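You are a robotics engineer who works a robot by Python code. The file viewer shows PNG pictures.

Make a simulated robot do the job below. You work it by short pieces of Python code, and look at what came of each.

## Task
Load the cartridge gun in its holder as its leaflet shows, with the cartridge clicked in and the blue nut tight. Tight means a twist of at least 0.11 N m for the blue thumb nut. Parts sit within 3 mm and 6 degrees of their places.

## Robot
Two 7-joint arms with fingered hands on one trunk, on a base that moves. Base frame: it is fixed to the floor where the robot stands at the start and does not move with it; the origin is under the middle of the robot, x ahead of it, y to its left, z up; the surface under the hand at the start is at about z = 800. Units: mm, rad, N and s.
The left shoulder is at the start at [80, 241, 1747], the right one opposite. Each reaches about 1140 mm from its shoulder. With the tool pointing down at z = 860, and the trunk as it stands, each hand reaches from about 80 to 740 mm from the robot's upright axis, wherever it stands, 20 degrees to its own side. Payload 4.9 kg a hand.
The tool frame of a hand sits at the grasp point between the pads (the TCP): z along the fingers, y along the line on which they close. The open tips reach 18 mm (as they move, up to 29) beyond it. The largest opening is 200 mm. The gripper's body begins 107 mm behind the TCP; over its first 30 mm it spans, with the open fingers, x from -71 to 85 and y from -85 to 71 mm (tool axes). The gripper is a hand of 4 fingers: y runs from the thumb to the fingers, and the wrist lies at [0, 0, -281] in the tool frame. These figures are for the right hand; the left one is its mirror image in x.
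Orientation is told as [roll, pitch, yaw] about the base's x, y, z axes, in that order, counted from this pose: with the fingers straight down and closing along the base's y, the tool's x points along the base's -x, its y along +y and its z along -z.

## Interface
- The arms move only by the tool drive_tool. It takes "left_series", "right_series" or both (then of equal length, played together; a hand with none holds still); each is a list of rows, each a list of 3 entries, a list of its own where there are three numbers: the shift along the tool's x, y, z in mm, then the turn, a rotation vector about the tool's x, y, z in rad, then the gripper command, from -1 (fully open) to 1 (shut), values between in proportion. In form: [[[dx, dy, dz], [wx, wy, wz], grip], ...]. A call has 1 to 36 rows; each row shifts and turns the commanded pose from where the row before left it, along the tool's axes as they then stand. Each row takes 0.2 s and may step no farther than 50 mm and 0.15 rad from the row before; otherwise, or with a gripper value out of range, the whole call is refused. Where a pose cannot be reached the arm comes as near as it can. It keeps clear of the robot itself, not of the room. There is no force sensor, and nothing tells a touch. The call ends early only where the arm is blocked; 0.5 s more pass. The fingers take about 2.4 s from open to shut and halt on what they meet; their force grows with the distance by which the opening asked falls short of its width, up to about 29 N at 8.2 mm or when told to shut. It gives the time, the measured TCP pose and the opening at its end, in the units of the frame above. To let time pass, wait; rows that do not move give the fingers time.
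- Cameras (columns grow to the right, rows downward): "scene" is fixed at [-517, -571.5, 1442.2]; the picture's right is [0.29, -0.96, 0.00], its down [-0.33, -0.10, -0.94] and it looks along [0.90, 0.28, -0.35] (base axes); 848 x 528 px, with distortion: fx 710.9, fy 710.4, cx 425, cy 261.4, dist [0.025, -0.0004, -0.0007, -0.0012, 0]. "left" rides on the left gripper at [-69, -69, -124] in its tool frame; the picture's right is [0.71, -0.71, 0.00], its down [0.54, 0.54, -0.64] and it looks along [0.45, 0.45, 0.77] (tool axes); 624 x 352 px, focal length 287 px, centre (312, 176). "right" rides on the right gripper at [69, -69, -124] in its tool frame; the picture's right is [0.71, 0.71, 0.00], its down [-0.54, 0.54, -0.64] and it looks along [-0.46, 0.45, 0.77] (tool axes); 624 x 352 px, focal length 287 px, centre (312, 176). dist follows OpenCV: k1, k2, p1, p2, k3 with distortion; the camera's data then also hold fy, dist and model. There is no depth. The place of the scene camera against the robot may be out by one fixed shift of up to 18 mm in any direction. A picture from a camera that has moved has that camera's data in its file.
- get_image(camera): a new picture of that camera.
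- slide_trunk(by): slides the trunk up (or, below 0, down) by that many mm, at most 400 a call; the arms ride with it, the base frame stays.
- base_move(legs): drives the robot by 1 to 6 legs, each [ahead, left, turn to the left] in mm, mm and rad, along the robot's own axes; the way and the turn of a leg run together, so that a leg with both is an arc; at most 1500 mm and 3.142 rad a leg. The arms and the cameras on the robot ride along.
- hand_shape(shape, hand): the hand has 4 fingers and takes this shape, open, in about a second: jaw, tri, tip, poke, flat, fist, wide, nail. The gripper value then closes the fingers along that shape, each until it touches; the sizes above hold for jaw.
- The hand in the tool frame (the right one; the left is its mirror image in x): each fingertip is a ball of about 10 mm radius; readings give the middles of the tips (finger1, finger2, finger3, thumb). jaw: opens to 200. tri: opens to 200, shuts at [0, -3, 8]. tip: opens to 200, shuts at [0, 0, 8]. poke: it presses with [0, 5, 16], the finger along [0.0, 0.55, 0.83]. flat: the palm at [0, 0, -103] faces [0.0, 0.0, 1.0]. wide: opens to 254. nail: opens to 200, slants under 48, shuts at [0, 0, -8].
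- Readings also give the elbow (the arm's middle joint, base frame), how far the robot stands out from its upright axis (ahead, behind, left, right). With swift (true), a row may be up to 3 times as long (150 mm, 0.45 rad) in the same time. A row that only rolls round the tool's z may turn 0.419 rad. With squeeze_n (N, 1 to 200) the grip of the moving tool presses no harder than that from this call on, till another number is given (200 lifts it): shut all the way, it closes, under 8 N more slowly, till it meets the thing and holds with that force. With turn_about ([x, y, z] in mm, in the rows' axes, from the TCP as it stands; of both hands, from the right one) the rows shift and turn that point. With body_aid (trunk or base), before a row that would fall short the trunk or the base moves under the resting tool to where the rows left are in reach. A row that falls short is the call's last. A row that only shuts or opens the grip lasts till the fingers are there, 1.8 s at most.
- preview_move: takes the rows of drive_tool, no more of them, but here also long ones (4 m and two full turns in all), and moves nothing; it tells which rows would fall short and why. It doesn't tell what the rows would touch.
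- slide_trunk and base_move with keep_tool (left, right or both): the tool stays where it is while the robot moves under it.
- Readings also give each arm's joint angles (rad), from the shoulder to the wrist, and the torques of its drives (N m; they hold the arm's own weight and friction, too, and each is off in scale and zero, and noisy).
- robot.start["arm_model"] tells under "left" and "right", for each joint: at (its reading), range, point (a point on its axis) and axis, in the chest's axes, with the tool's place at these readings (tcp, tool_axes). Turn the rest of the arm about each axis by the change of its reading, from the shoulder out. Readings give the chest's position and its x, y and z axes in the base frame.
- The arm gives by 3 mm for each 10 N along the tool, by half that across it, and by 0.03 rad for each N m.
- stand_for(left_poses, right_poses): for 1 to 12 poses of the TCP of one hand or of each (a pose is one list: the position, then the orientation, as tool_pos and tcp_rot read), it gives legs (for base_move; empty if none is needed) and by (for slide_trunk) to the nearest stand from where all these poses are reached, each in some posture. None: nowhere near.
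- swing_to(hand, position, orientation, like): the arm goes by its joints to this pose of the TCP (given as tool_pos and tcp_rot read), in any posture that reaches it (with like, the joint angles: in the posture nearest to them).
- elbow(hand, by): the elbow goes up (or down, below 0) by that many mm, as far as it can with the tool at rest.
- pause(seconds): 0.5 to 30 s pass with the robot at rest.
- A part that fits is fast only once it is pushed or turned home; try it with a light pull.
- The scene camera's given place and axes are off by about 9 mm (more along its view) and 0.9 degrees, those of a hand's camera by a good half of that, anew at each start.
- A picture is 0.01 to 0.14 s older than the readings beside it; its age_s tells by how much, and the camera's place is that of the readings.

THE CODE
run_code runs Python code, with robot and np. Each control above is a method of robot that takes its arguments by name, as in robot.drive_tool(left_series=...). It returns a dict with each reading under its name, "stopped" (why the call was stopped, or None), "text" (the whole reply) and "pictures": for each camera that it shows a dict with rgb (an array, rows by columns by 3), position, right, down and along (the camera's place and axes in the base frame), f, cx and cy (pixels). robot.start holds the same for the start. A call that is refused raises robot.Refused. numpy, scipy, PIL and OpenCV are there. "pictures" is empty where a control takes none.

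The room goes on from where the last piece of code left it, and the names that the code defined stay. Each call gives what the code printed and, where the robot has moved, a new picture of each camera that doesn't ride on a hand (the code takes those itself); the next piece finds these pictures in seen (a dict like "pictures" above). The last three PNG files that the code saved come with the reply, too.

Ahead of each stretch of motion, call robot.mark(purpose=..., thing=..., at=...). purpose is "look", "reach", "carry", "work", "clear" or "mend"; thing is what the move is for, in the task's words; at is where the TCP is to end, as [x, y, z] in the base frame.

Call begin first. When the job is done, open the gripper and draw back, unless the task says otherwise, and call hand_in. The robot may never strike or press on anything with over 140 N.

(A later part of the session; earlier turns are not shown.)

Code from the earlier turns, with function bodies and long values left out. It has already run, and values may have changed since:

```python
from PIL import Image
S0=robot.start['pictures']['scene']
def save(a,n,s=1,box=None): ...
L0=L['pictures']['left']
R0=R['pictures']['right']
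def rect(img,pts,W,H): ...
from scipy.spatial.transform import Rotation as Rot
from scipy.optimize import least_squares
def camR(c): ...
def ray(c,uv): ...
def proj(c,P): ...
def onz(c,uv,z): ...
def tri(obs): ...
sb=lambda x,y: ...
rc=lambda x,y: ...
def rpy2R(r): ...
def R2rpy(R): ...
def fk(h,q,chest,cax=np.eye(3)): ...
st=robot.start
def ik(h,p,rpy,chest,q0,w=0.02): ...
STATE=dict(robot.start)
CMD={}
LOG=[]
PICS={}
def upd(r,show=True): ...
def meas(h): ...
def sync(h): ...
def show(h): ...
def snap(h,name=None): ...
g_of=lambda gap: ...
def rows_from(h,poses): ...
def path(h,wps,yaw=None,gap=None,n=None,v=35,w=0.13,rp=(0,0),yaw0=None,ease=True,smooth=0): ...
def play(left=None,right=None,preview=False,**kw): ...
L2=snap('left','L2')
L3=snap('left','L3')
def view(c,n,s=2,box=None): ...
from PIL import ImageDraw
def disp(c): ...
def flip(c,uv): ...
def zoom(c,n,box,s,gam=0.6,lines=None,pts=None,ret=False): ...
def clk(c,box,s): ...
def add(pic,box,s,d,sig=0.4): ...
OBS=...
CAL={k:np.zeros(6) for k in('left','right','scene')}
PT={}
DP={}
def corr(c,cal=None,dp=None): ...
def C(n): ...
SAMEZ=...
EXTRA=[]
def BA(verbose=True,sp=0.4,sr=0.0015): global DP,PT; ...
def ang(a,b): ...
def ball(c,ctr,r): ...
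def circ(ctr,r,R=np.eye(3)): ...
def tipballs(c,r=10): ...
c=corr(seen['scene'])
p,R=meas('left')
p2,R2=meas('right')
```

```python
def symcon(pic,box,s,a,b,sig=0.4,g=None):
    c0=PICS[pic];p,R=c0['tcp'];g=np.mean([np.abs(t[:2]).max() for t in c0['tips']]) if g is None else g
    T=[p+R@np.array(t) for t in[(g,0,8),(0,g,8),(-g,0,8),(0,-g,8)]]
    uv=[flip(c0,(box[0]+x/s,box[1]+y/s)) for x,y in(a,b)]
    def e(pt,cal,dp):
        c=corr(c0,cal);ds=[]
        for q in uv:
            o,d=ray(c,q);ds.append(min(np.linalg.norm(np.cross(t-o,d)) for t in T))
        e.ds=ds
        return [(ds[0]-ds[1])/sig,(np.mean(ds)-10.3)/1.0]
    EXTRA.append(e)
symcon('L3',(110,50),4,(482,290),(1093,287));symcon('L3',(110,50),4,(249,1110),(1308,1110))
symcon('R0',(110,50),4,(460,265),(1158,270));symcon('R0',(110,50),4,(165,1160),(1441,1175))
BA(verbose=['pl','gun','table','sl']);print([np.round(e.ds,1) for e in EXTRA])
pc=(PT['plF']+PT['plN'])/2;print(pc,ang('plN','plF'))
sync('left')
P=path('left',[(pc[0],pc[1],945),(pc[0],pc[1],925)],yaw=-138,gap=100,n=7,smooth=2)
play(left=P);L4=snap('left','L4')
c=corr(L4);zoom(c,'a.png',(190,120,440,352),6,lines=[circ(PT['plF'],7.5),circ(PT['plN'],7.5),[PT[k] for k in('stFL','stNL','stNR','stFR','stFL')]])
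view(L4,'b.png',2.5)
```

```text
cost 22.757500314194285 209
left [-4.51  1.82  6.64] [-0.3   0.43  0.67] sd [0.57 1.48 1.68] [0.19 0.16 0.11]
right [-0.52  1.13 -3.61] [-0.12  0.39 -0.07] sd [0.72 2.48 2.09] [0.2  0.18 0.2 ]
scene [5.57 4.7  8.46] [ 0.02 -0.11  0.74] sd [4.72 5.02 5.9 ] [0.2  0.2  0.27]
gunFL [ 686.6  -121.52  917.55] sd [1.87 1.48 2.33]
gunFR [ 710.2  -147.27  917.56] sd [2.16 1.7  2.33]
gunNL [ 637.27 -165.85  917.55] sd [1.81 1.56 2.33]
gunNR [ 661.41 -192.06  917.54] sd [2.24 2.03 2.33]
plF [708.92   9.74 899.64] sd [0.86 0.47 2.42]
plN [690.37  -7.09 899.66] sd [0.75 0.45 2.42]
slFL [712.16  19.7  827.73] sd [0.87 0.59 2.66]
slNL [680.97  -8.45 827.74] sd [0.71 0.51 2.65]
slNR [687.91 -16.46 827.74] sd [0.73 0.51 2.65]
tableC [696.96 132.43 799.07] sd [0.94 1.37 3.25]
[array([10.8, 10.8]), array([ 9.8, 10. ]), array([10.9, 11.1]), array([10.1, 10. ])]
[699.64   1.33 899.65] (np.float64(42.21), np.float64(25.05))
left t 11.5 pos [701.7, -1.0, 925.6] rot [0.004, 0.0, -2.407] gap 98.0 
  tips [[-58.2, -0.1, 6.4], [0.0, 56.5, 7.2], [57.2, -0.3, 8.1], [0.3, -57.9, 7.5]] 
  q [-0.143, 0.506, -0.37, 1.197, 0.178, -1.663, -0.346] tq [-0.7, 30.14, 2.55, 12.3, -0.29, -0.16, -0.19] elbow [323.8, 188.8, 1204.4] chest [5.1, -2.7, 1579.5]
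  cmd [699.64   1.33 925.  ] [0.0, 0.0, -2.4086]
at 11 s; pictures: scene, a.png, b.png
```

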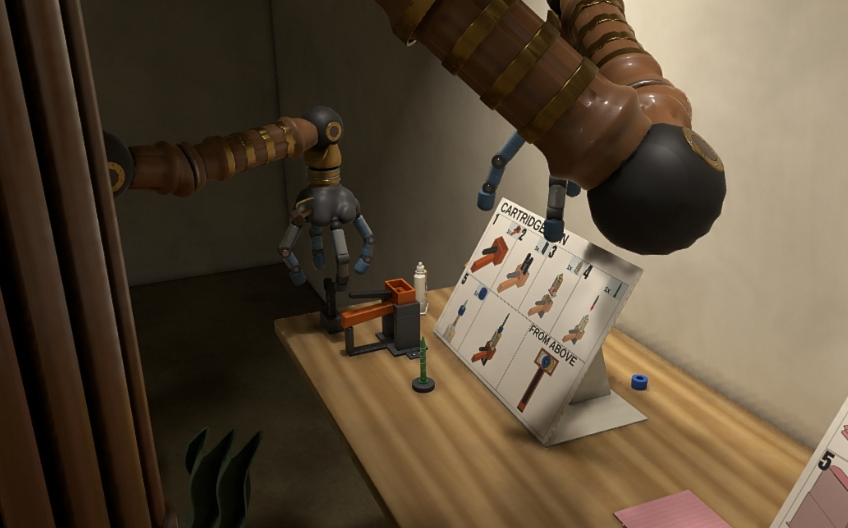

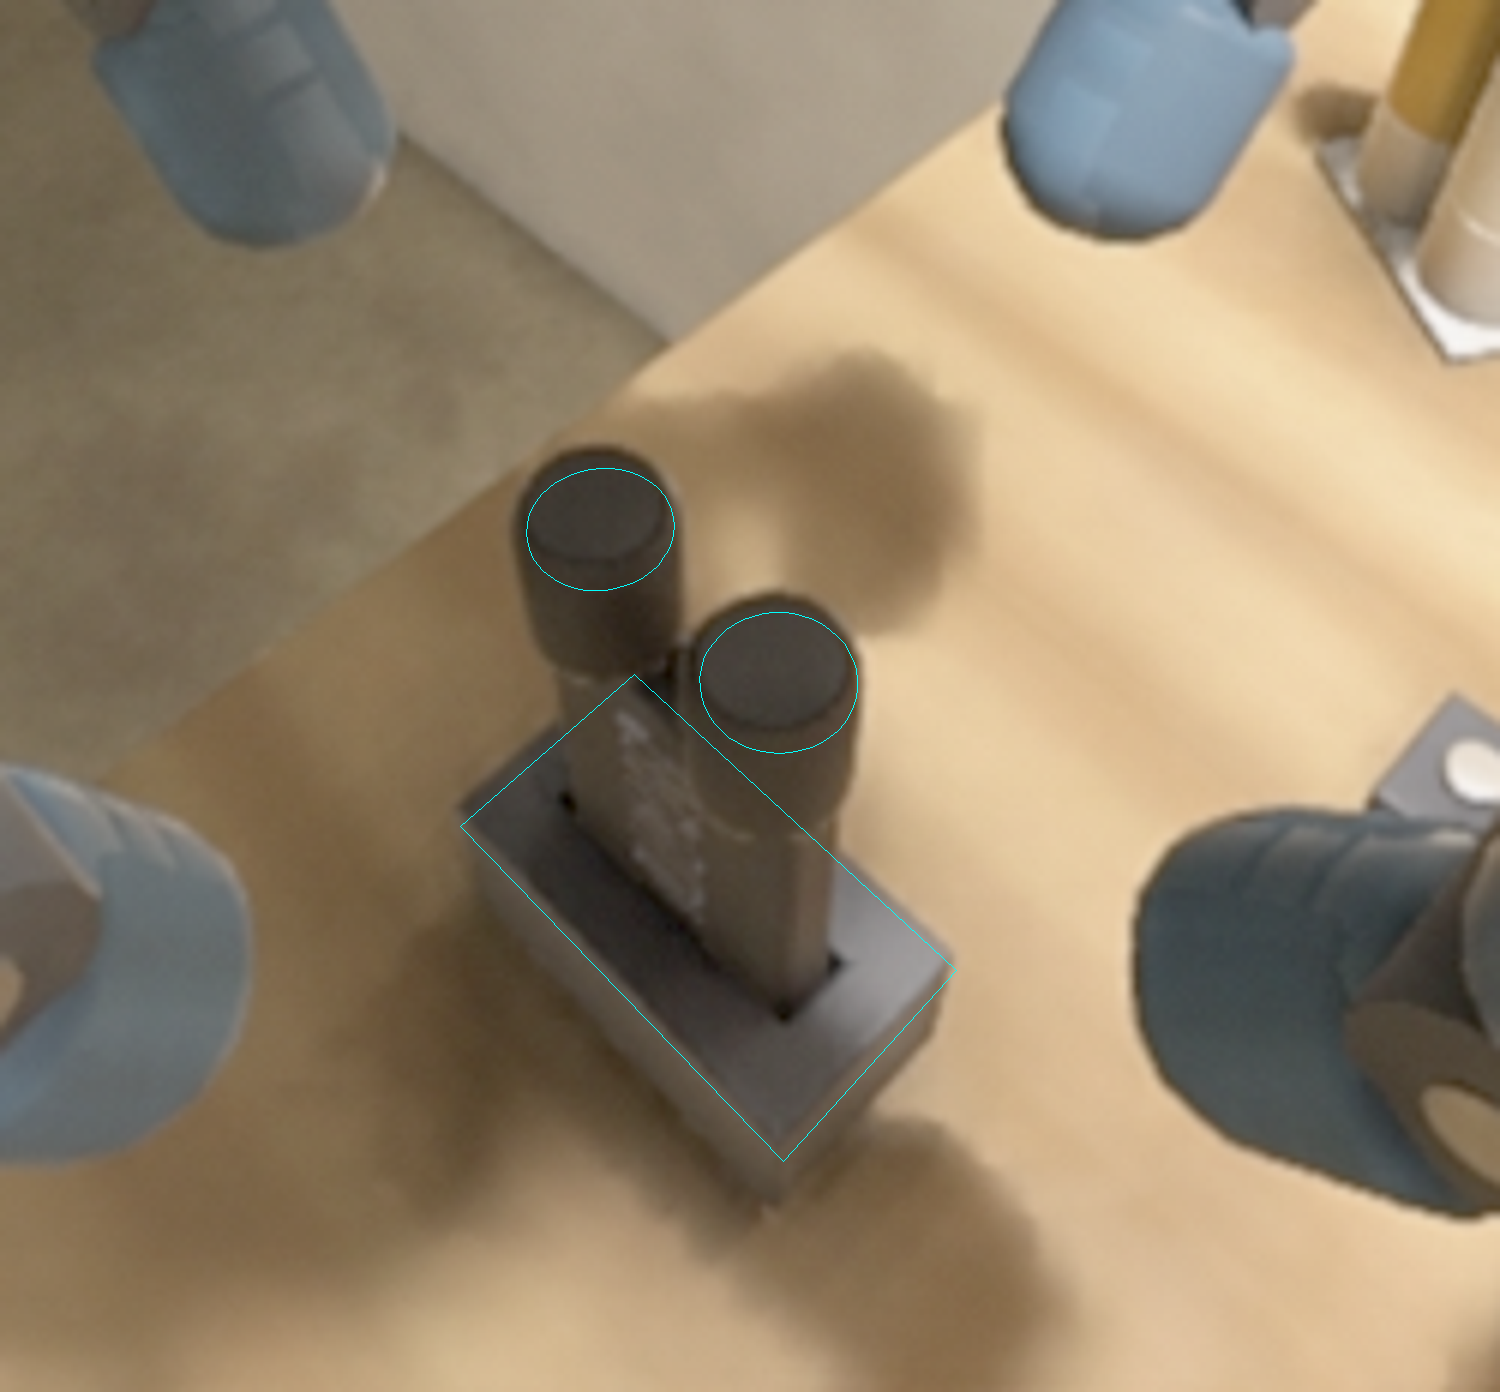

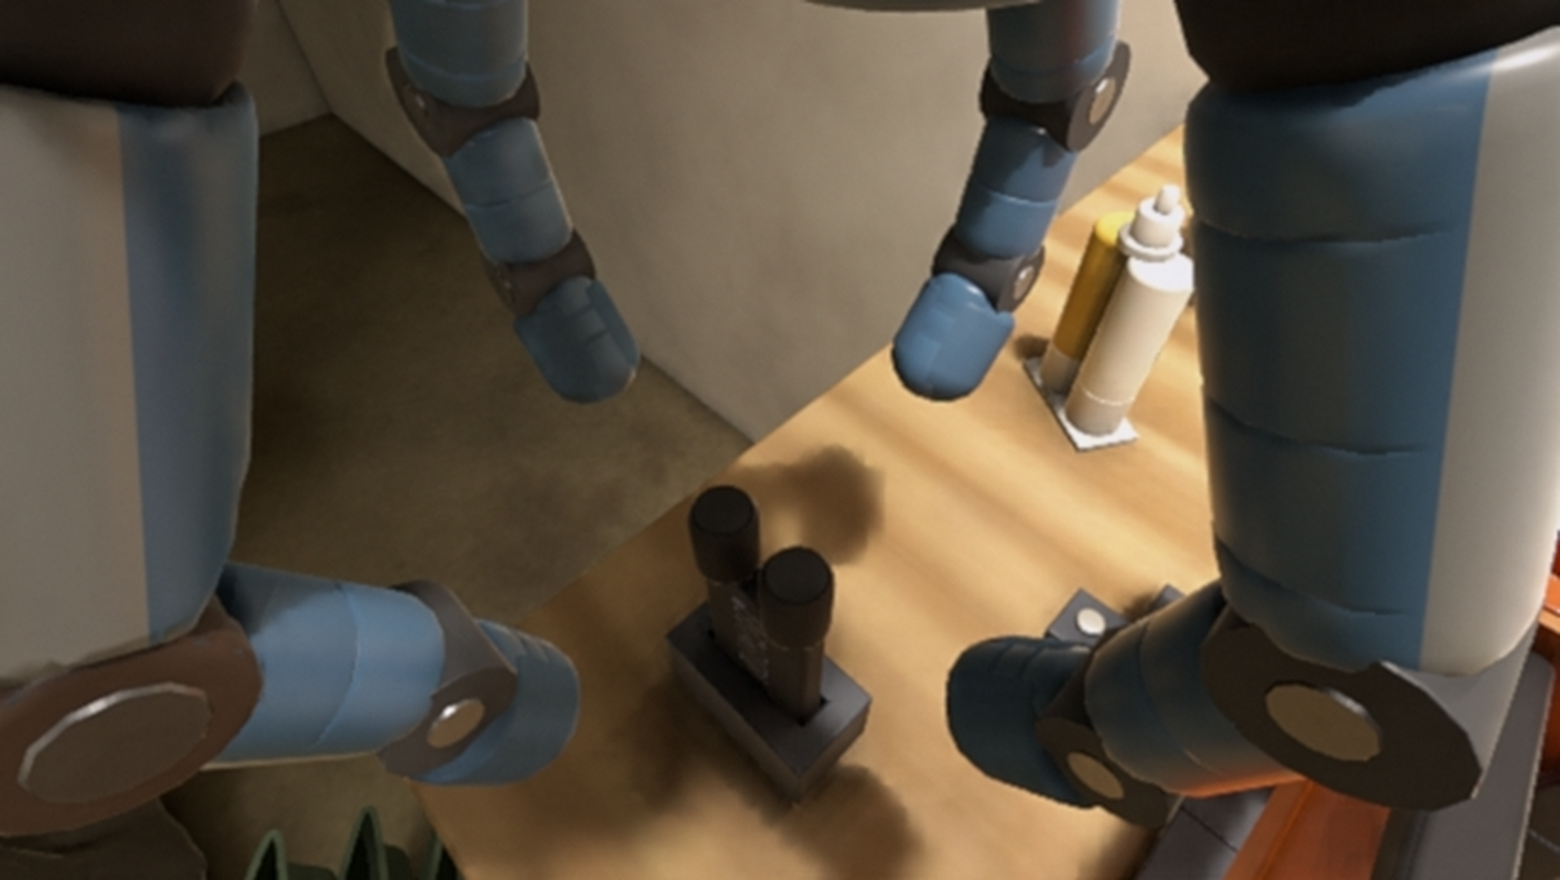

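```python
for l in LOG:
    p,R,_=fk('left',l['left_joint angles'],np.array(l['chest position']),l['chest axes'])
    print(l['t'],np.array(l['left_tool_pos']),l['left_tcp_rot'],'fk-read',p-l['left_tool_pos'],np.round(R2rpy(R),4).tolist(),l['chest position'],l['chest axes'][2],l['robot x, y, heading'],l['right_tool_pos'])
for n in('L0','L1','L2','L3','L4','R0','R1'):
    c=PICS[n];p,R=c['tcp'];print(n,R.T@(c['position']-p),np.round(camR(c)@R,3).ravel().tolist())
add('L4',(190,120),6,dict(plF=(594,503),plN=(777,663),stFL=(457,808),stNL=(778,1138),stNR=(953,955),slNL=(785,1020),slNR=(847,962),slFL=(557,797),screw2=(1475,770),flFL=(1318,153),flNL=(1452,360)))
add('L4',(0,0),2.5,dict(carttip=(1168,193),flNR=(1138,436),baseFR=(1168,586)),0.6)
add('L4',(0,0),2.5,dict(roomC=(331,113)),1.0)
symcon('L4',(190,120),6,(397,130),(1002,130));symcon('L4',(190,120),6,(253,960),(1134,960))
BA(verbose=['pl','gun','table','sl'],sp=0.9,sr=0.002);print([np.round(e.ds,1) for e in EXTRA])
for k,v in DP.items():print(k,v[:3],v[3:]*1000)
```

```text
3.0 [ 586.9   19.3 1002.7] [0.004, 0.002, -0.001] fk-read [-3.81  0.05  3.71] [0.0006, 0.0002, -0.0034] [4.9, -4.1, 1581.2] [0.003, -0.0022, 1.0] [0.0, -1.0, -0.001] [475.6, -474.7, 1162.3]
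7.0 [655.5  12.9 995.6] [0.0, 0.0, -1.395] fk-read [-3.14  1.38  4.12] [0.004, -0.0032, -1.3945] [5.4, -4.1, 1581.2] [0.0034, -0.0022, 1.0] [0.0, -1.0, -0.001] [475.6, -474.7, 1161.8]
9.6 [710.5  11.1 966.3] [-0.001, -0.003, -2.393] fk-read [-2.39  1.54  2.2 ] [0.0049, -0.0005, -2.3931] [5.2, -2.6, 1579.5] [0.0036, -0.0021, 1.0] [0.0, -1.0, -0.001] [474.1, -475.0, 1160.7]
11.5 [701.7  -1.  925.6] [0.004, 0.0, -2.407] fk-read [-4.41  2.84  1.6 ] [0.0082, 0.0019, -2.4051] [5.1, -2.7, 1579.5] [0.0036, -0.0022, 1.0] [0.0, -1.0, -0.001] [474.1, -475.0, 1160.8]
L0 [ -69.82  -66.53 -125.21] [0.707, -0.708, -0.002, 0.542, 0.543, -0.641, 0.455, 0.452, 0.768]
L1 [ -68.32  -68.63 -124.61] [0.706, -0.708, -0.001, 0.543, 0.542, -0.641, 0.454, 0.452, 0.768]
L2 [ -68.45  -69.24 -124.9 ] [0.706, -0.708, 0.002, 0.544, 0.54, -0.642, 0.454, 0.454, 0.767]
L3 [ -69.34  -68.7  -122.42] [0.707, -0.708, -0.001, 0.541, 0.541, -0.644, 0.456, 0.454, 0.765]
L4 [ -68.69  -69.36 -123.58] [0.707, -0.708, -0.002, 0.541, 0.541, -0.644, 0.457, 0.454, 0.765]
R0 [  69.5   -70.83 -124.61] [0.708, 0.707, 0.002, -0.541, 0.543, -0.642, -0.454, 0.453, 0.767]
R1 [  69.6   -68.63 -124.51] [0.707, 0.708, 0.001, -0.543, 0.543, -0.641, -0.454, 0.452, 0.768]
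cost 36.138283719975576 249
left [-4.69  0.73  6.44] [-0.36  0.37  0.65] sd [0.59 1.38 1.61] [0.19 0.18 0.16]
right [-0.14  1.07 -3.67] [-0.14  0.29 -0.13] sd [0.78 2.46 2.12] [0.2 0.2 0.2]
scene [4.97 6.   9.07] [ 0.08 -0.07  0.63] sd [4.83 5.07 6.15] [0.2  0.2  0.27]
gunFL [ 686.59 -121.98  917.81] sd [1.94 1.54 2.25]
gunFR [ 710.26 -147.66  917.82] sd [2.23 1.76 2.25]
gunNL [ 637.26 -166.3   917.8 ] sd [1.88 1.61 2.25]
gunNR [ 661.48 -192.43  917.8 ] sd [2.3  2.07 2.25]
plF [709.69   9.54 899.34] sd [1.05 0.67 2.31]
plN [690.78  -7.53 899.34] sd [0.95 0.64 2.31]
slFL [712.83  19.58 827.58] sd [1.02 0.73 2.61]
slNL [681.59  -8.77 827.59] sd [0.86 0.64 2.61]
slNR [688.43 -16.92 827.58] sd [0.89 0.65 2.61]
tableC [697.83 132.24 798.67] sd [1.13 1.46 3.18]
[array([11.1, 10.3]), array([10.2,  9.9]), array([10.9, 11. ]), array([10.1, 10. ]), array([8.5, 9.2]), array([8.1, 9. ])]
L0 [-0.45 -0.09 -0.06] [-0.2   0.85  0.18]
L1 [ 0.41 -0.13 -0.02] [-0.14 -0.37 -0.28]
L2 [-0.02  0.28  0.02] [0.17 0.33 0.17]
L3 [1.82 0.17 0.63] [-0.   -0.65 -1.19]
R0 [-0.25  0.11  0.08] [0.23 0.13 1.13]
L4 [-0.68 -0.31 -0.48] [-0.33  0.33  0.43]
at 11 s; pictures: none, as the robot has not moved
```

```python
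s40,c40=np.sin(np.radians(40)),np.cos(np.radians(40));q_=np.sqrt(.5)
NOM={'left':(np.array([-69.,-69,-124]),np.array([[q_,-q_,0],[c40*q_,c40*q_,-s40],[s40*q_,s40*q_,c40]])),
     'right':(np.array([69.,-69,-124]),np.array([[q_,q_,0],[-c40*q_,c40*q_,-s40],[-s40*q_,s40*q_,c40]]))}
def fuse(c):
    if 'raw' in c:return c
    o,A=NOM[c['hand']];p,R=c['tcp'];c['raw']=dict(tcp=c['tcp'],position=c['position'],R=camR(c))
    Rc=Rot.from_matrix(camR(c).T@A).as_matrix();Rm=Rot.from_matrix([Rc,R]).mean().as_matrix()
    pm=(p+c['position']-Rm@o)/2;c['tcp']=(pm,Rm);c['position']=pm+Rm@o;c['right'],c['down'],c['along']=A@Rm.T;return c
for n,c in PICS.items():
    if 'hand' in c:fuse(c)
_snap=snap
def snap(h,name=None):
    c=_snap(h,name)
    if h!='scene':fuse(c);c['cmd']=CMD[h]
    return c
EXTRA.clear()
def symcon(pic,box,s,a,b,sig=0.4,g=None,rs=1.0):
    c0=PICS[pic];p,R=c0['tcp'];g=np.mean([np.abs(t[:2]).max() for t in c0['tips']]) if g is None else g
    T=[p+R@np.array(t) for t in[(g,0,8),(0,g,8),(-g,0,8),(0,-g,8)]]
    uv=[flip(c0,(box[0]+x/s,box[1]+y/s)) for x,y in(a,b)]
    def e(pt,cal,dp):
        c=corr(c0,cal);ds=[]
        for q in uv:
            o,d=ray(c,q);ds.append(min(np.linalg.norm(np.cross(t-o,d)) for t in T))
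        e.ds=ds
        return [(ds[0]-ds[1])/sig,(np.mean(ds)-10.3)/rs]
    EXTRA.append(e)
symcon('L3',(110,50),4,(482,290),(1093,287));symcon('L3',(110,50),4,(249,1110),(1308,1110))
symcon('R0',(110,50),4,(460,265),(1158,270));symcon('R0',(110,50),4,(165,1160),(1441,1175))
symcon('L4',(190,120),6,(397,130),(1002,130),rs=3);symcon('L4',(190,120),6,(253,960),(1134,960),rs=3)
BA(verbose=['pl','gun','table','sl'],sp=0.7,sr=0.002);print([np.round(e.ds,1) for e in EXTRA])
def tcp_est(n):
    p,R=PICS[n]['tcp'];d=DP.get(n,np.zeros(6));return p+d[:3],Rot.from_rotvec(d[3:]).as_matrix()@R
for k in DP:print(k,DP[k][:3],tcp_est(k)[0],np.round(R2rpy(tcp_est(k)[1]),4).tolist())
pc=(PT['plF']+PT['plN'])/2;print(pc,ang('plN','plF'))
CMD['left']=tcp_est('L4')
P=path('left',[(pc[0],pc[1],898)],yaw=-138,gap=70,n=4)
play(left=P);L5=snap('left','L5')
c=corr(L5);zoom(c,'a.png',(190,90,440,322),6,lines=[circ(PT['plF'],7.5),circ(PT['plN'],7.5),[PT[k] for k in('stFL','stNL','stNR','stFR','stFL')]]+tipballs(c))
zoom(seen['scene'],'b.png',(270,230,440,370),8)
```

```text
cost 31.85387008097264 249
left [-4.49  0.47  7.06] [-0.35  0.37  0.56] sd [0.48 1.44 1.71] [0.18 0.15 0.11]
right [-1.25  0.92 -4.69] [-0.05  0.3  -0.17] sd [0.77 2.42 1.88] [0.2 0.2 0.2]
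scene [5.44 4.83 8.47] [ 0.03 -0.09  0.62] sd [4.28 4.95 5.63] [0.2  0.18 0.27]
gunFL [ 686.79 -122.05  917.59] sd [1.9  1.48 2.32]
gunFR [ 710.46 -147.76  917.6 ] sd [2.19 1.69 2.32]
gunNL [ 637.5  -166.38  917.59] sd [1.83 1.54 2.32]
gunNR [ 661.74 -192.53  917.58] sd [2.26 2.02 2.32]
plF [709.62   9.52 899.02] sd [0.96 0.51 2.38]
plN [690.73  -7.56 899.02] sd [0.86 0.49 2.38]
slFL [712.62  19.46 827.48] sd [0.93 0.6  2.65]
slNL [681.46  -8.87 827.48] sd [0.78 0.52 2.65]
slNR [688.3  -17.   827.48] sd [0.81 0.53 2.65]
tableC [697.6  132.02 798.49] sd [1.01 1.4  3.25]
[array([10.5, 10.6]), array([9.6, 9.9]), array([10.9, 11. ]), array([10.2, 10.2]), array([8.9, 8.6]), array([8.7, 8.6])]
L0 [-0.21 -0.05 -0.03] [ 588.1    18.28 1173.81] [0.0023, 0.0025, -0.0005]
L1 [ 0.22 -0.24 -0.1 ] [ 586.8    19.14 1002.85] [0.0023, 0.0011, -0.0007]
L2 [-0.03  0.26  0.17] [655.3   13.38 996.2 ] [-0.0001, -0.0007, -1.3937]
L3 [1.7  0.   0.29] [712.21  10.92 965.83] [-0.0005, -0.0015, -2.3939]
R0 [-0.17  0.09  0.04] [ 475.16 -474.09 1161.  ] [0.0021, 0.0003, 0.0017]
L4 [-0.66 -0.04 -0.3 ] [701.09  -0.74 925.13] [0.0041, 0.0009, -2.4063]
[700.17   0.98 899.02] (np.float64(42.12), np.float64(25.47))
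left t 12.8 pos [699.1, 0.8, 898.8] rot [0.004, 0.0, -2.407] gap 75.0 
  tips [[-45.9, 0.2, 7.7], [-0.4, 44.6, 7.4], [44.6, 0.3, 6.4], [0.0, -45.7, 7.0]] 
  q [-0.148, 0.503, -0.37, 1.134, 0.176, -1.599, -0.353] tq [-1.01, 30.9, 2.18, 12.48, -0.32, -0.1, -0.12] elbow [322.2, 191.5, 1205.4] chest [5.1, -2.7, 1579.5]
  cmd [700.17   0.98 898.  ] [0.0, 0.0, -2.4086]
at 13 s; pictures: scene, a.png, b.png
```

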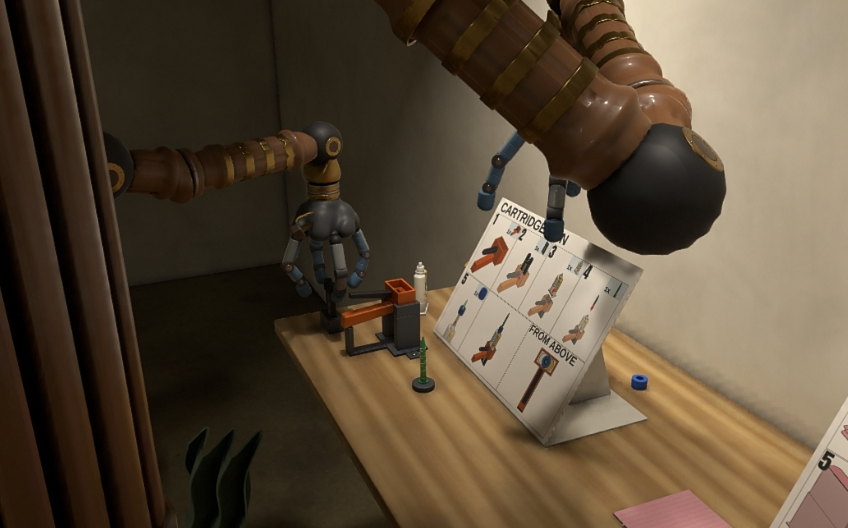

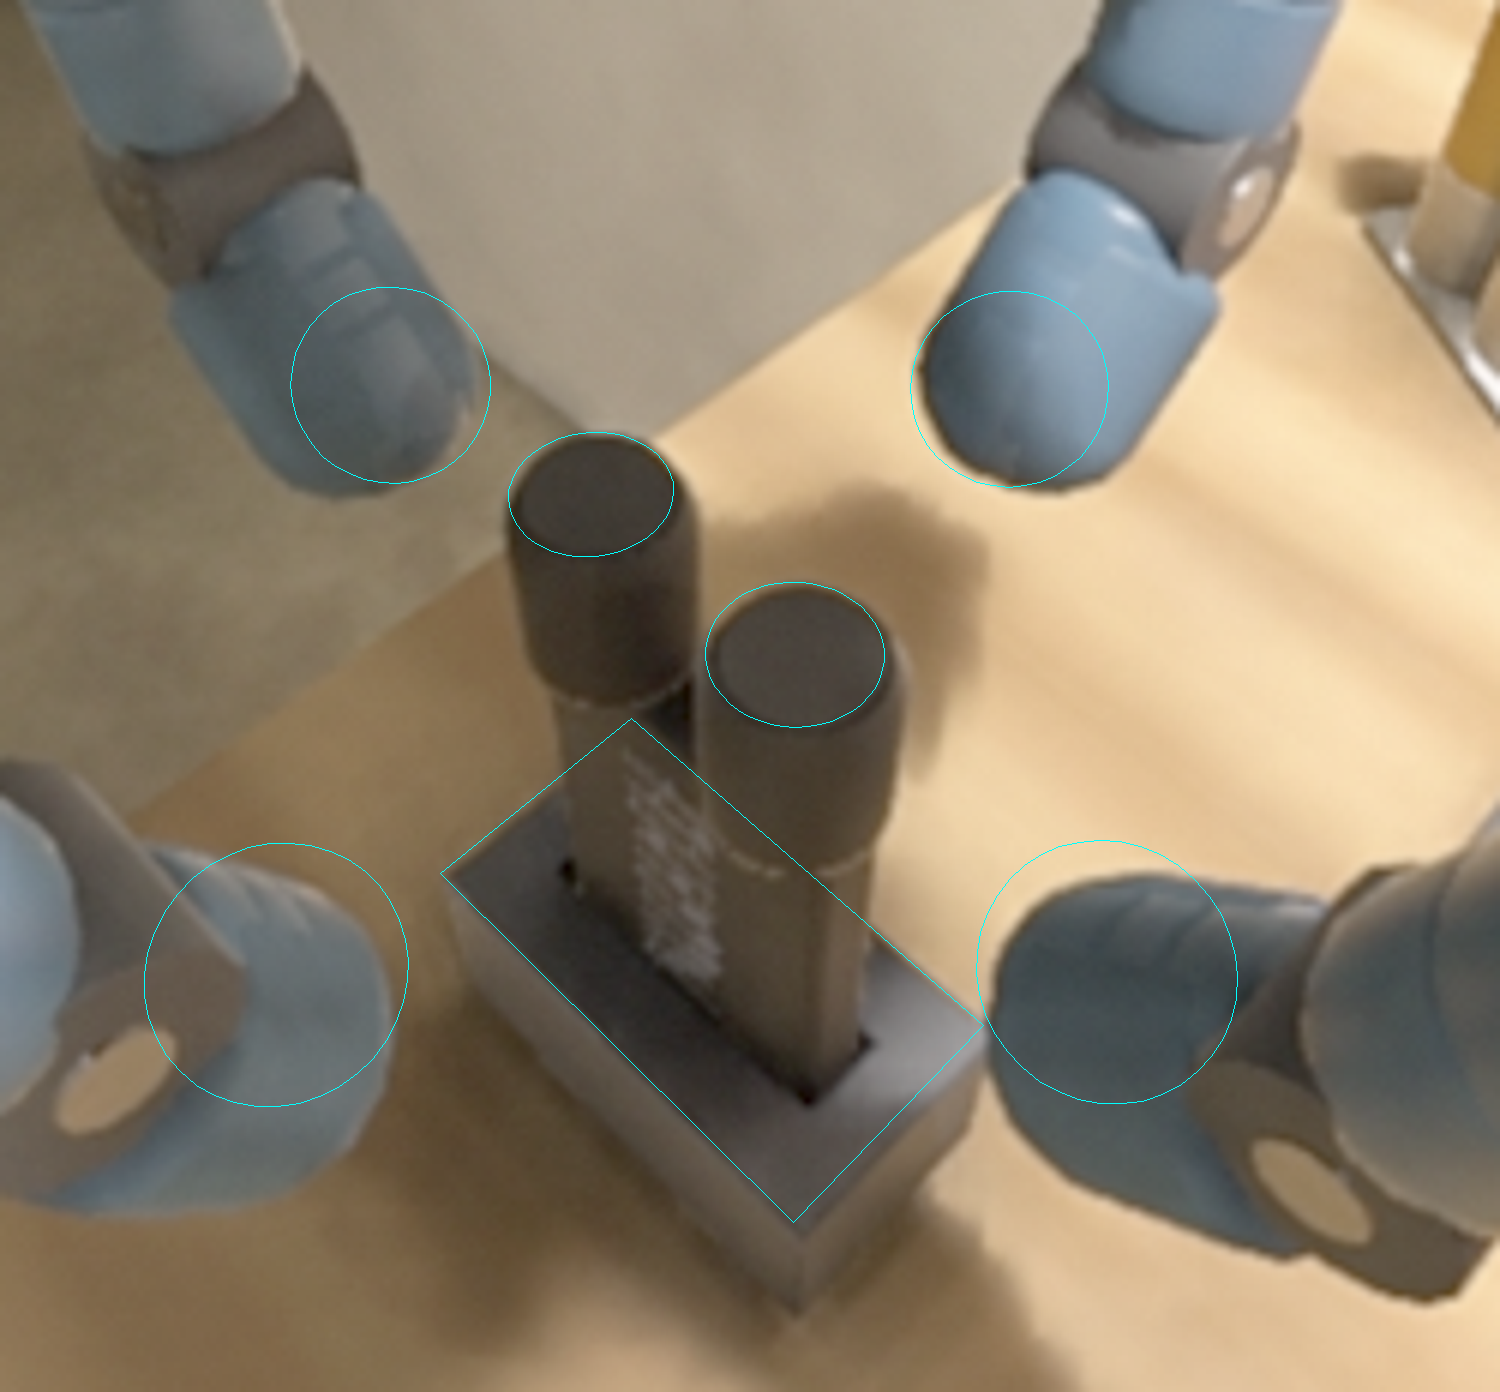

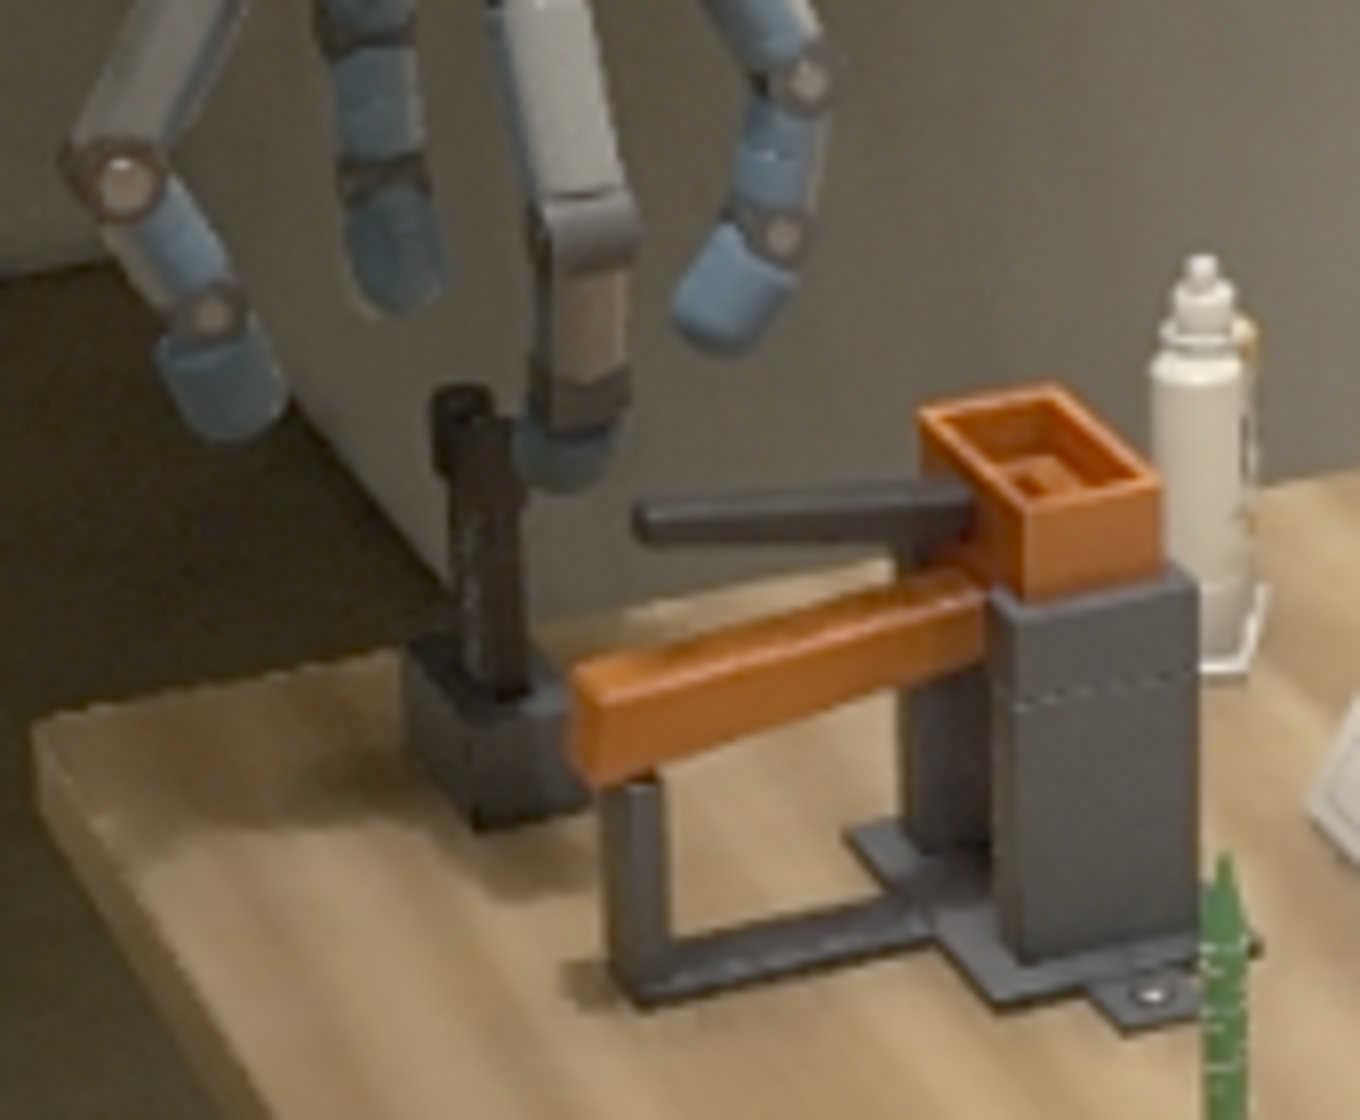

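```python
add('L5',(190,90),6,dict(plF=(593,493),plN=(797,655),stFL=(440,880),stNL=(797,1238),slNL=(808,1105),slNR=(877,1043),slFL=(556,868),flFL=(1362,225)))
symcon('L5',(190,90),6,(476,385),(919,385),rs=3);symcon('L5',(190,90),6,(392,1020),(988,1020),rs=3)
def hold(h,gap,n=1): return [(CMD[h][0],CMD[h][1],g_of(gap))]*n
play(left=hold('left',0),squeeze_n=12)
L6=snap('left','L6');S6=snap('scene','S6')
c=corr(L6);zoom(c,'a.png',(190,90,440,322),6,lines=[circ(PT['plF'],7.5),circ(PT['plN'],7.5)]+tipballs(c))
zoom(S6,'b.png',(270,230,440,370),8)
```

```text
left t 16.1 pos [699.1, 0.9, 898.8] rot [0.005, 0.0, -2.407] gap 17.6 
  tips [[-28.5, -1.0, 7.9], [-0.2, 11.8, 7.4], [28.7, -1.2, 7.3], [0.7, -10.3, 6.5]] 
  q [-0.147, 0.501, -0.37, 1.136, 0.176, -1.599, -0.353] tq [-1.43, 30.79, 2.31, 12.32, -0.18, -0.14, -0.15] elbow [322.2, 191.5, 1205.4] chest [5.1, -2.7, 1579.5]
  cmd [700.17   0.98 898.  ] [0.0, 0.0, -2.4086]
at 16 s; pictures: scene, a.png, b.png
```

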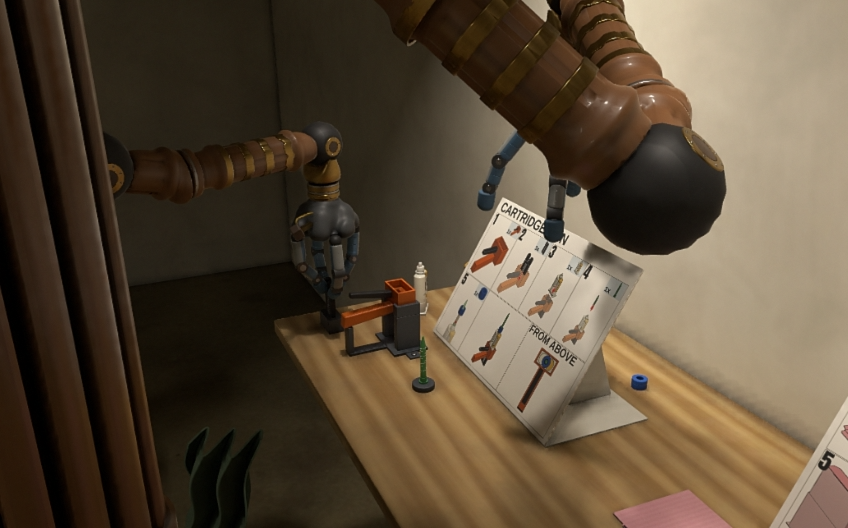

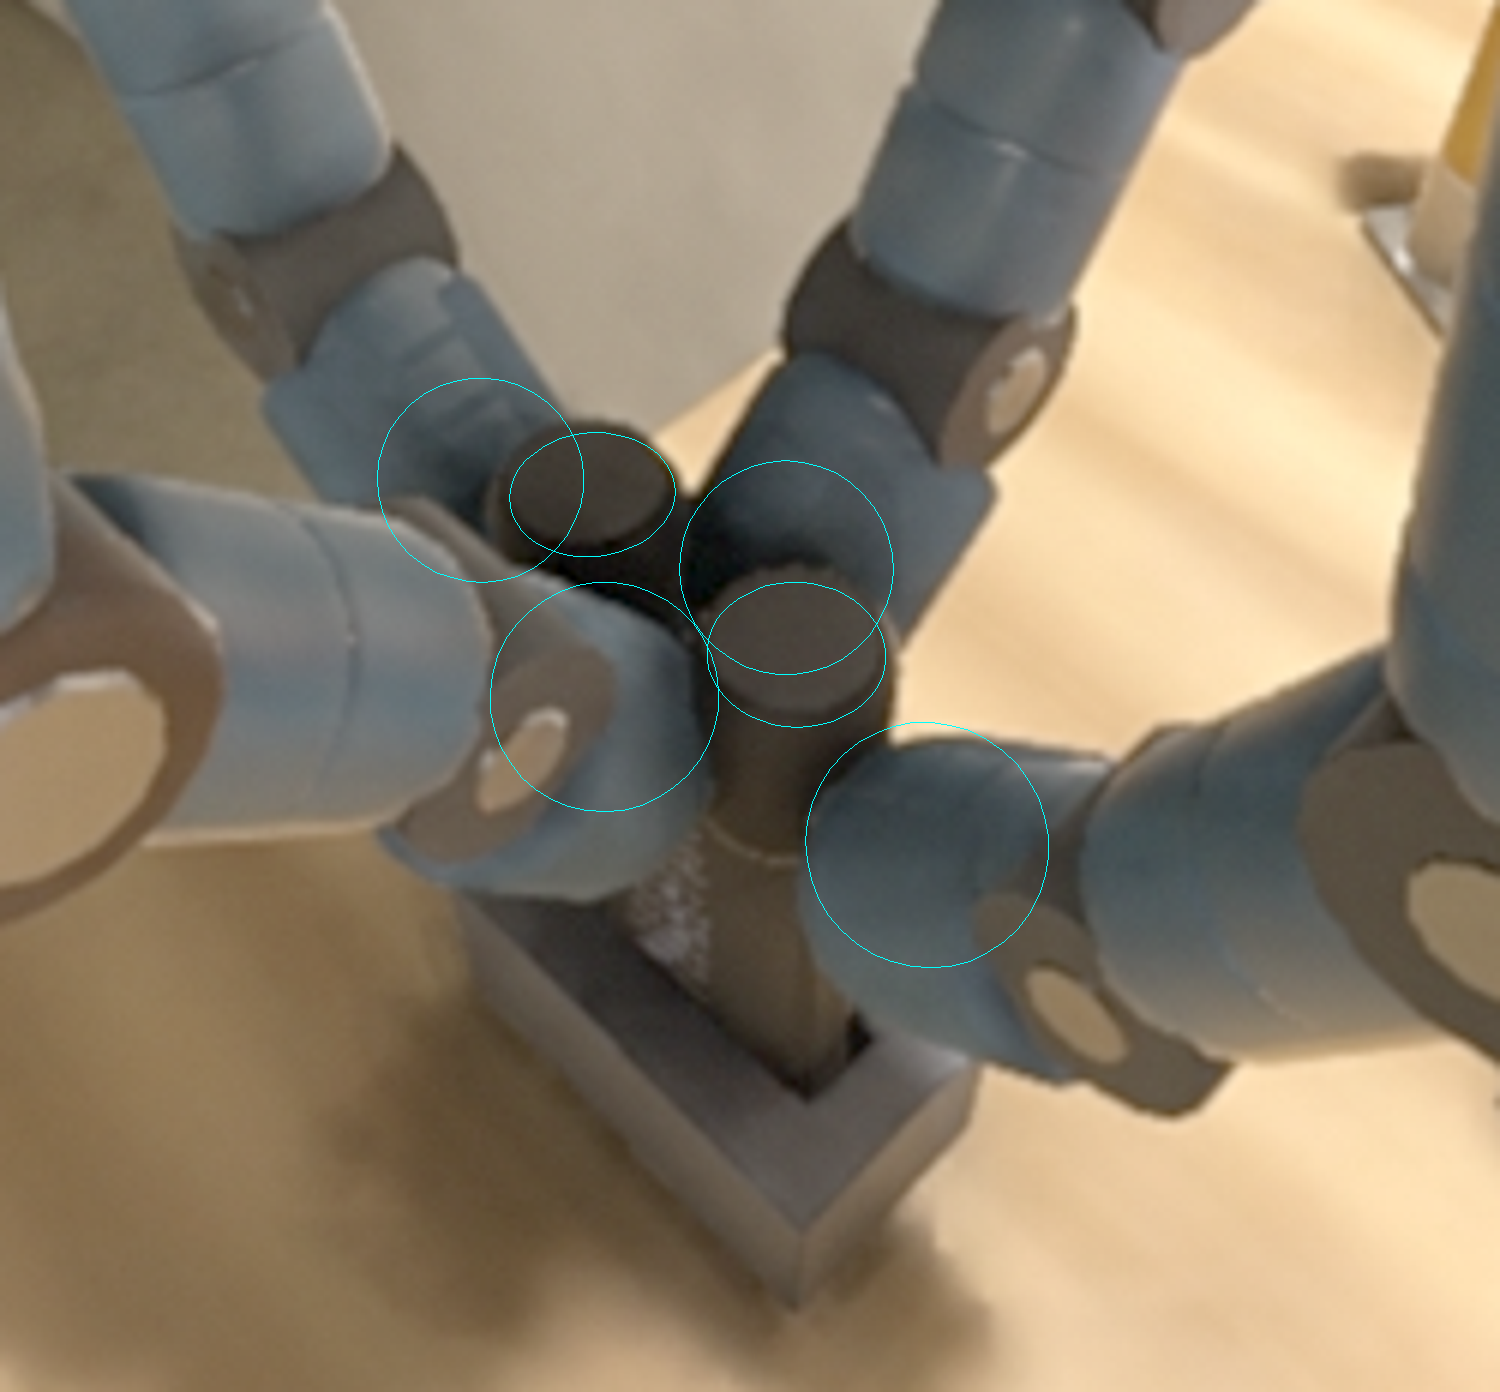

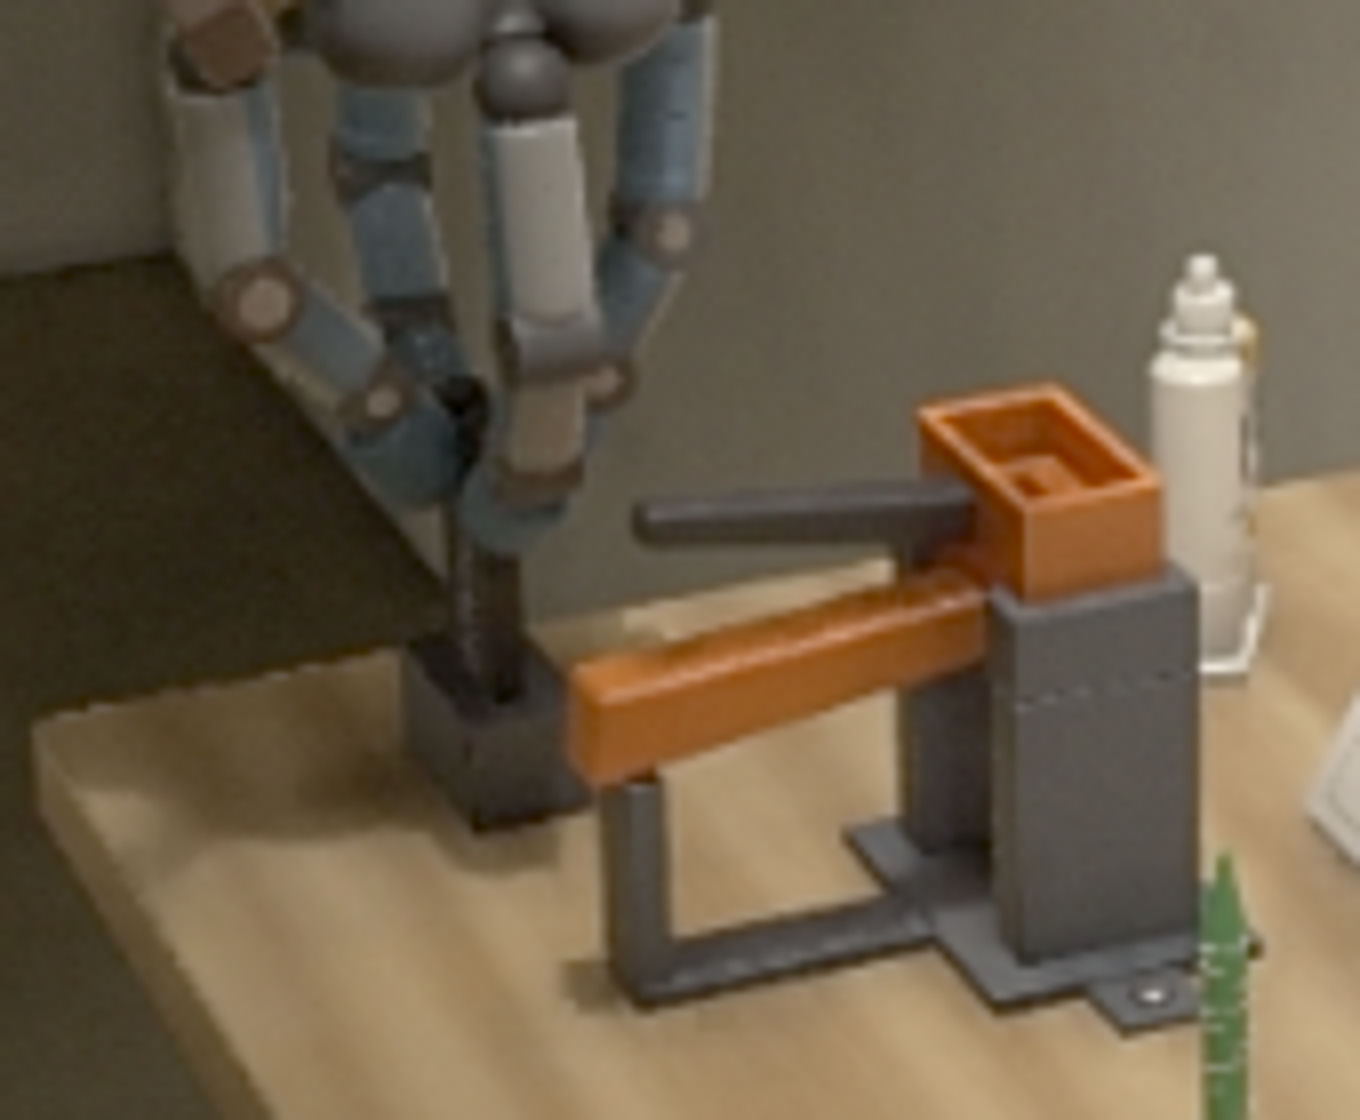

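```python
BA(verbose=['pl','gun','table','sl'],sp=0.7,sr=0.002)
def virt(h,p,yaw,base):
    o,A=NOM[h];R=rpy2R([0,0,np.radians(yaw)]);c=dict(base);c['position']=np.array(p,float)+R@o;c['right'],c['down'],c['along']=A@R.T;c['tcp']=(np.array(p,float),R);return corr(c)
G=[PT[k] for k in('gunNL','gunNR','gunFR','gunFL','gunNL')]
ims=[zoom(virt('left',p,-138,L6),None,(112,100,512,352),2,lines=[G],ret=True) for p in[(690,-60,1040),(690,-100,1045),(682,-125,1045),(674,-157,1040)]]
def tile(ims,n,cols=2):
    w=max(i.width for i in ims);h=max(i.height for i in ims);o=Image.new('RGB',(w*cols,h*((len(ims)+cols-1)//cols)))
    for k,i in enumerate(ims):o.paste(i,(k%cols*w,k//cols*h))
    o.save(n)
tile(ims,'a.png')
```

```text
cost 38.51103609294765 275
left [-4.75  0.79  7.95] [-0.29  0.44  0.6 ] sd [0.45 1.38 1.63] [0.18 0.14 0.1 ]
right [-1.67  1.13 -4.46] [-0.04  0.41 -0.07] sd [0.76 2.45 1.83] [0.2  0.2  0.19]
scene [6.03 2.59 9.53] [-0.06 -0.12  0.79] sd [4.24 4.76 5.58] [0.19 0.18 0.26]
gunFL [ 686.26 -121.98  918.06] sd [1.89 1.46 2.24]
gunFR [ 709.77 -147.74  918.07] sd [2.18 1.68 2.24]
gunNL [ 637.05 -166.22  918.06] sd [1.82 1.52 2.24]
gunNR [ 661.12 -192.44  918.05] sd [2.25 2.01 2.24]
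plF [708.78   9.35 900.14] sd [0.91 0.44 2.22]
plN [690.04  -7.52 900.13] sd [0.82 0.43 2.22]
slFL [711.83  19.16 828.53] sd [0.89 0.51 2.52]
slNL [680.86  -8.97 828.54] sd [0.75 0.46 2.52]
slNR [687.61 -17.09 828.53] sd [0.77 0.48 2.52]
tableC [696.88 131.45 799.34] sd [0.97 1.36 3.11]
at 16 s; pictures: a.png
```

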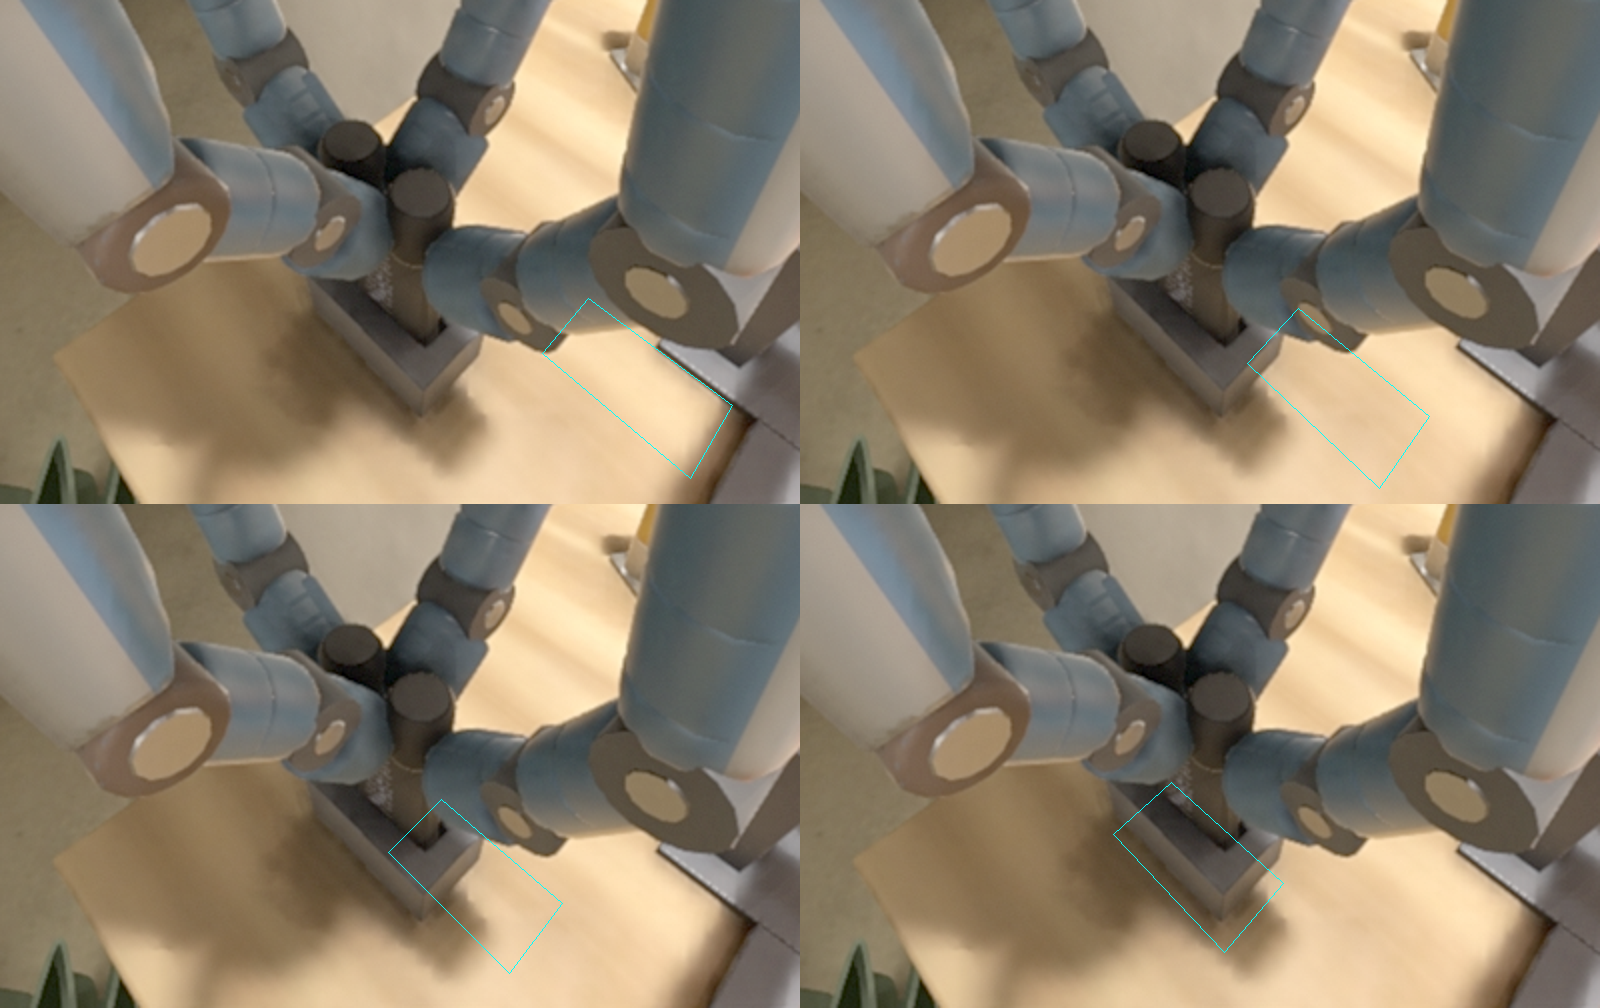

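```python
robot.mark(purpose='carry',thing='plunger',at=[674,-157,945])
p0=CMD['left'][0]
P=path('left',[p0+[0,0,45],p0+[0,0,110],(696,-35,1045),(688,-95,1045)],v=28,smooth=2)
play(left=P,preview=True)
play(left=P);L7=snap('left','L7');S7=snap('scene','S7');R7=snap('right','R7')
c=corr(L7);zoom(c,'a.png',(260,200,500,352),7)
zoom(S7,'b.png',(310,170,460,330),8)
```

```text
every row is in reach
left fingertips at the last pose, as now bent (base frame): [[666.0, -113.0, 1036.0], [695.0, -103.0, 1036.0], [708.0, -75.0, 1037.0], [680.0, -87.0, 1037.0]]
left t 18.8 pos [686.4, -95.1, 1044.9] rot [0.004, 0.0, -2.405] gap 17.4 
  tips [[-28.5, -1.0, 7.9], [-0.2, 11.8, 7.4], [29.0, 0.1, 6.7], [0.7, -10.3, 6.5]] 
  q [-0.283, 0.614, -0.361, 1.316, 0.215, -1.885, -0.183] tq [-1.04, 33.17, 3.42, 12.4, -0.07, 0.03, -0.2] elbow [354.6, 148.4, 1234.2] chest [4.7, -4.9, 1579.5]
  cmd [ 688.  -95. 1045.] [0.0, 0.0, -2.4086]
at 19 s; pictures: scene, a.png, b.png
```

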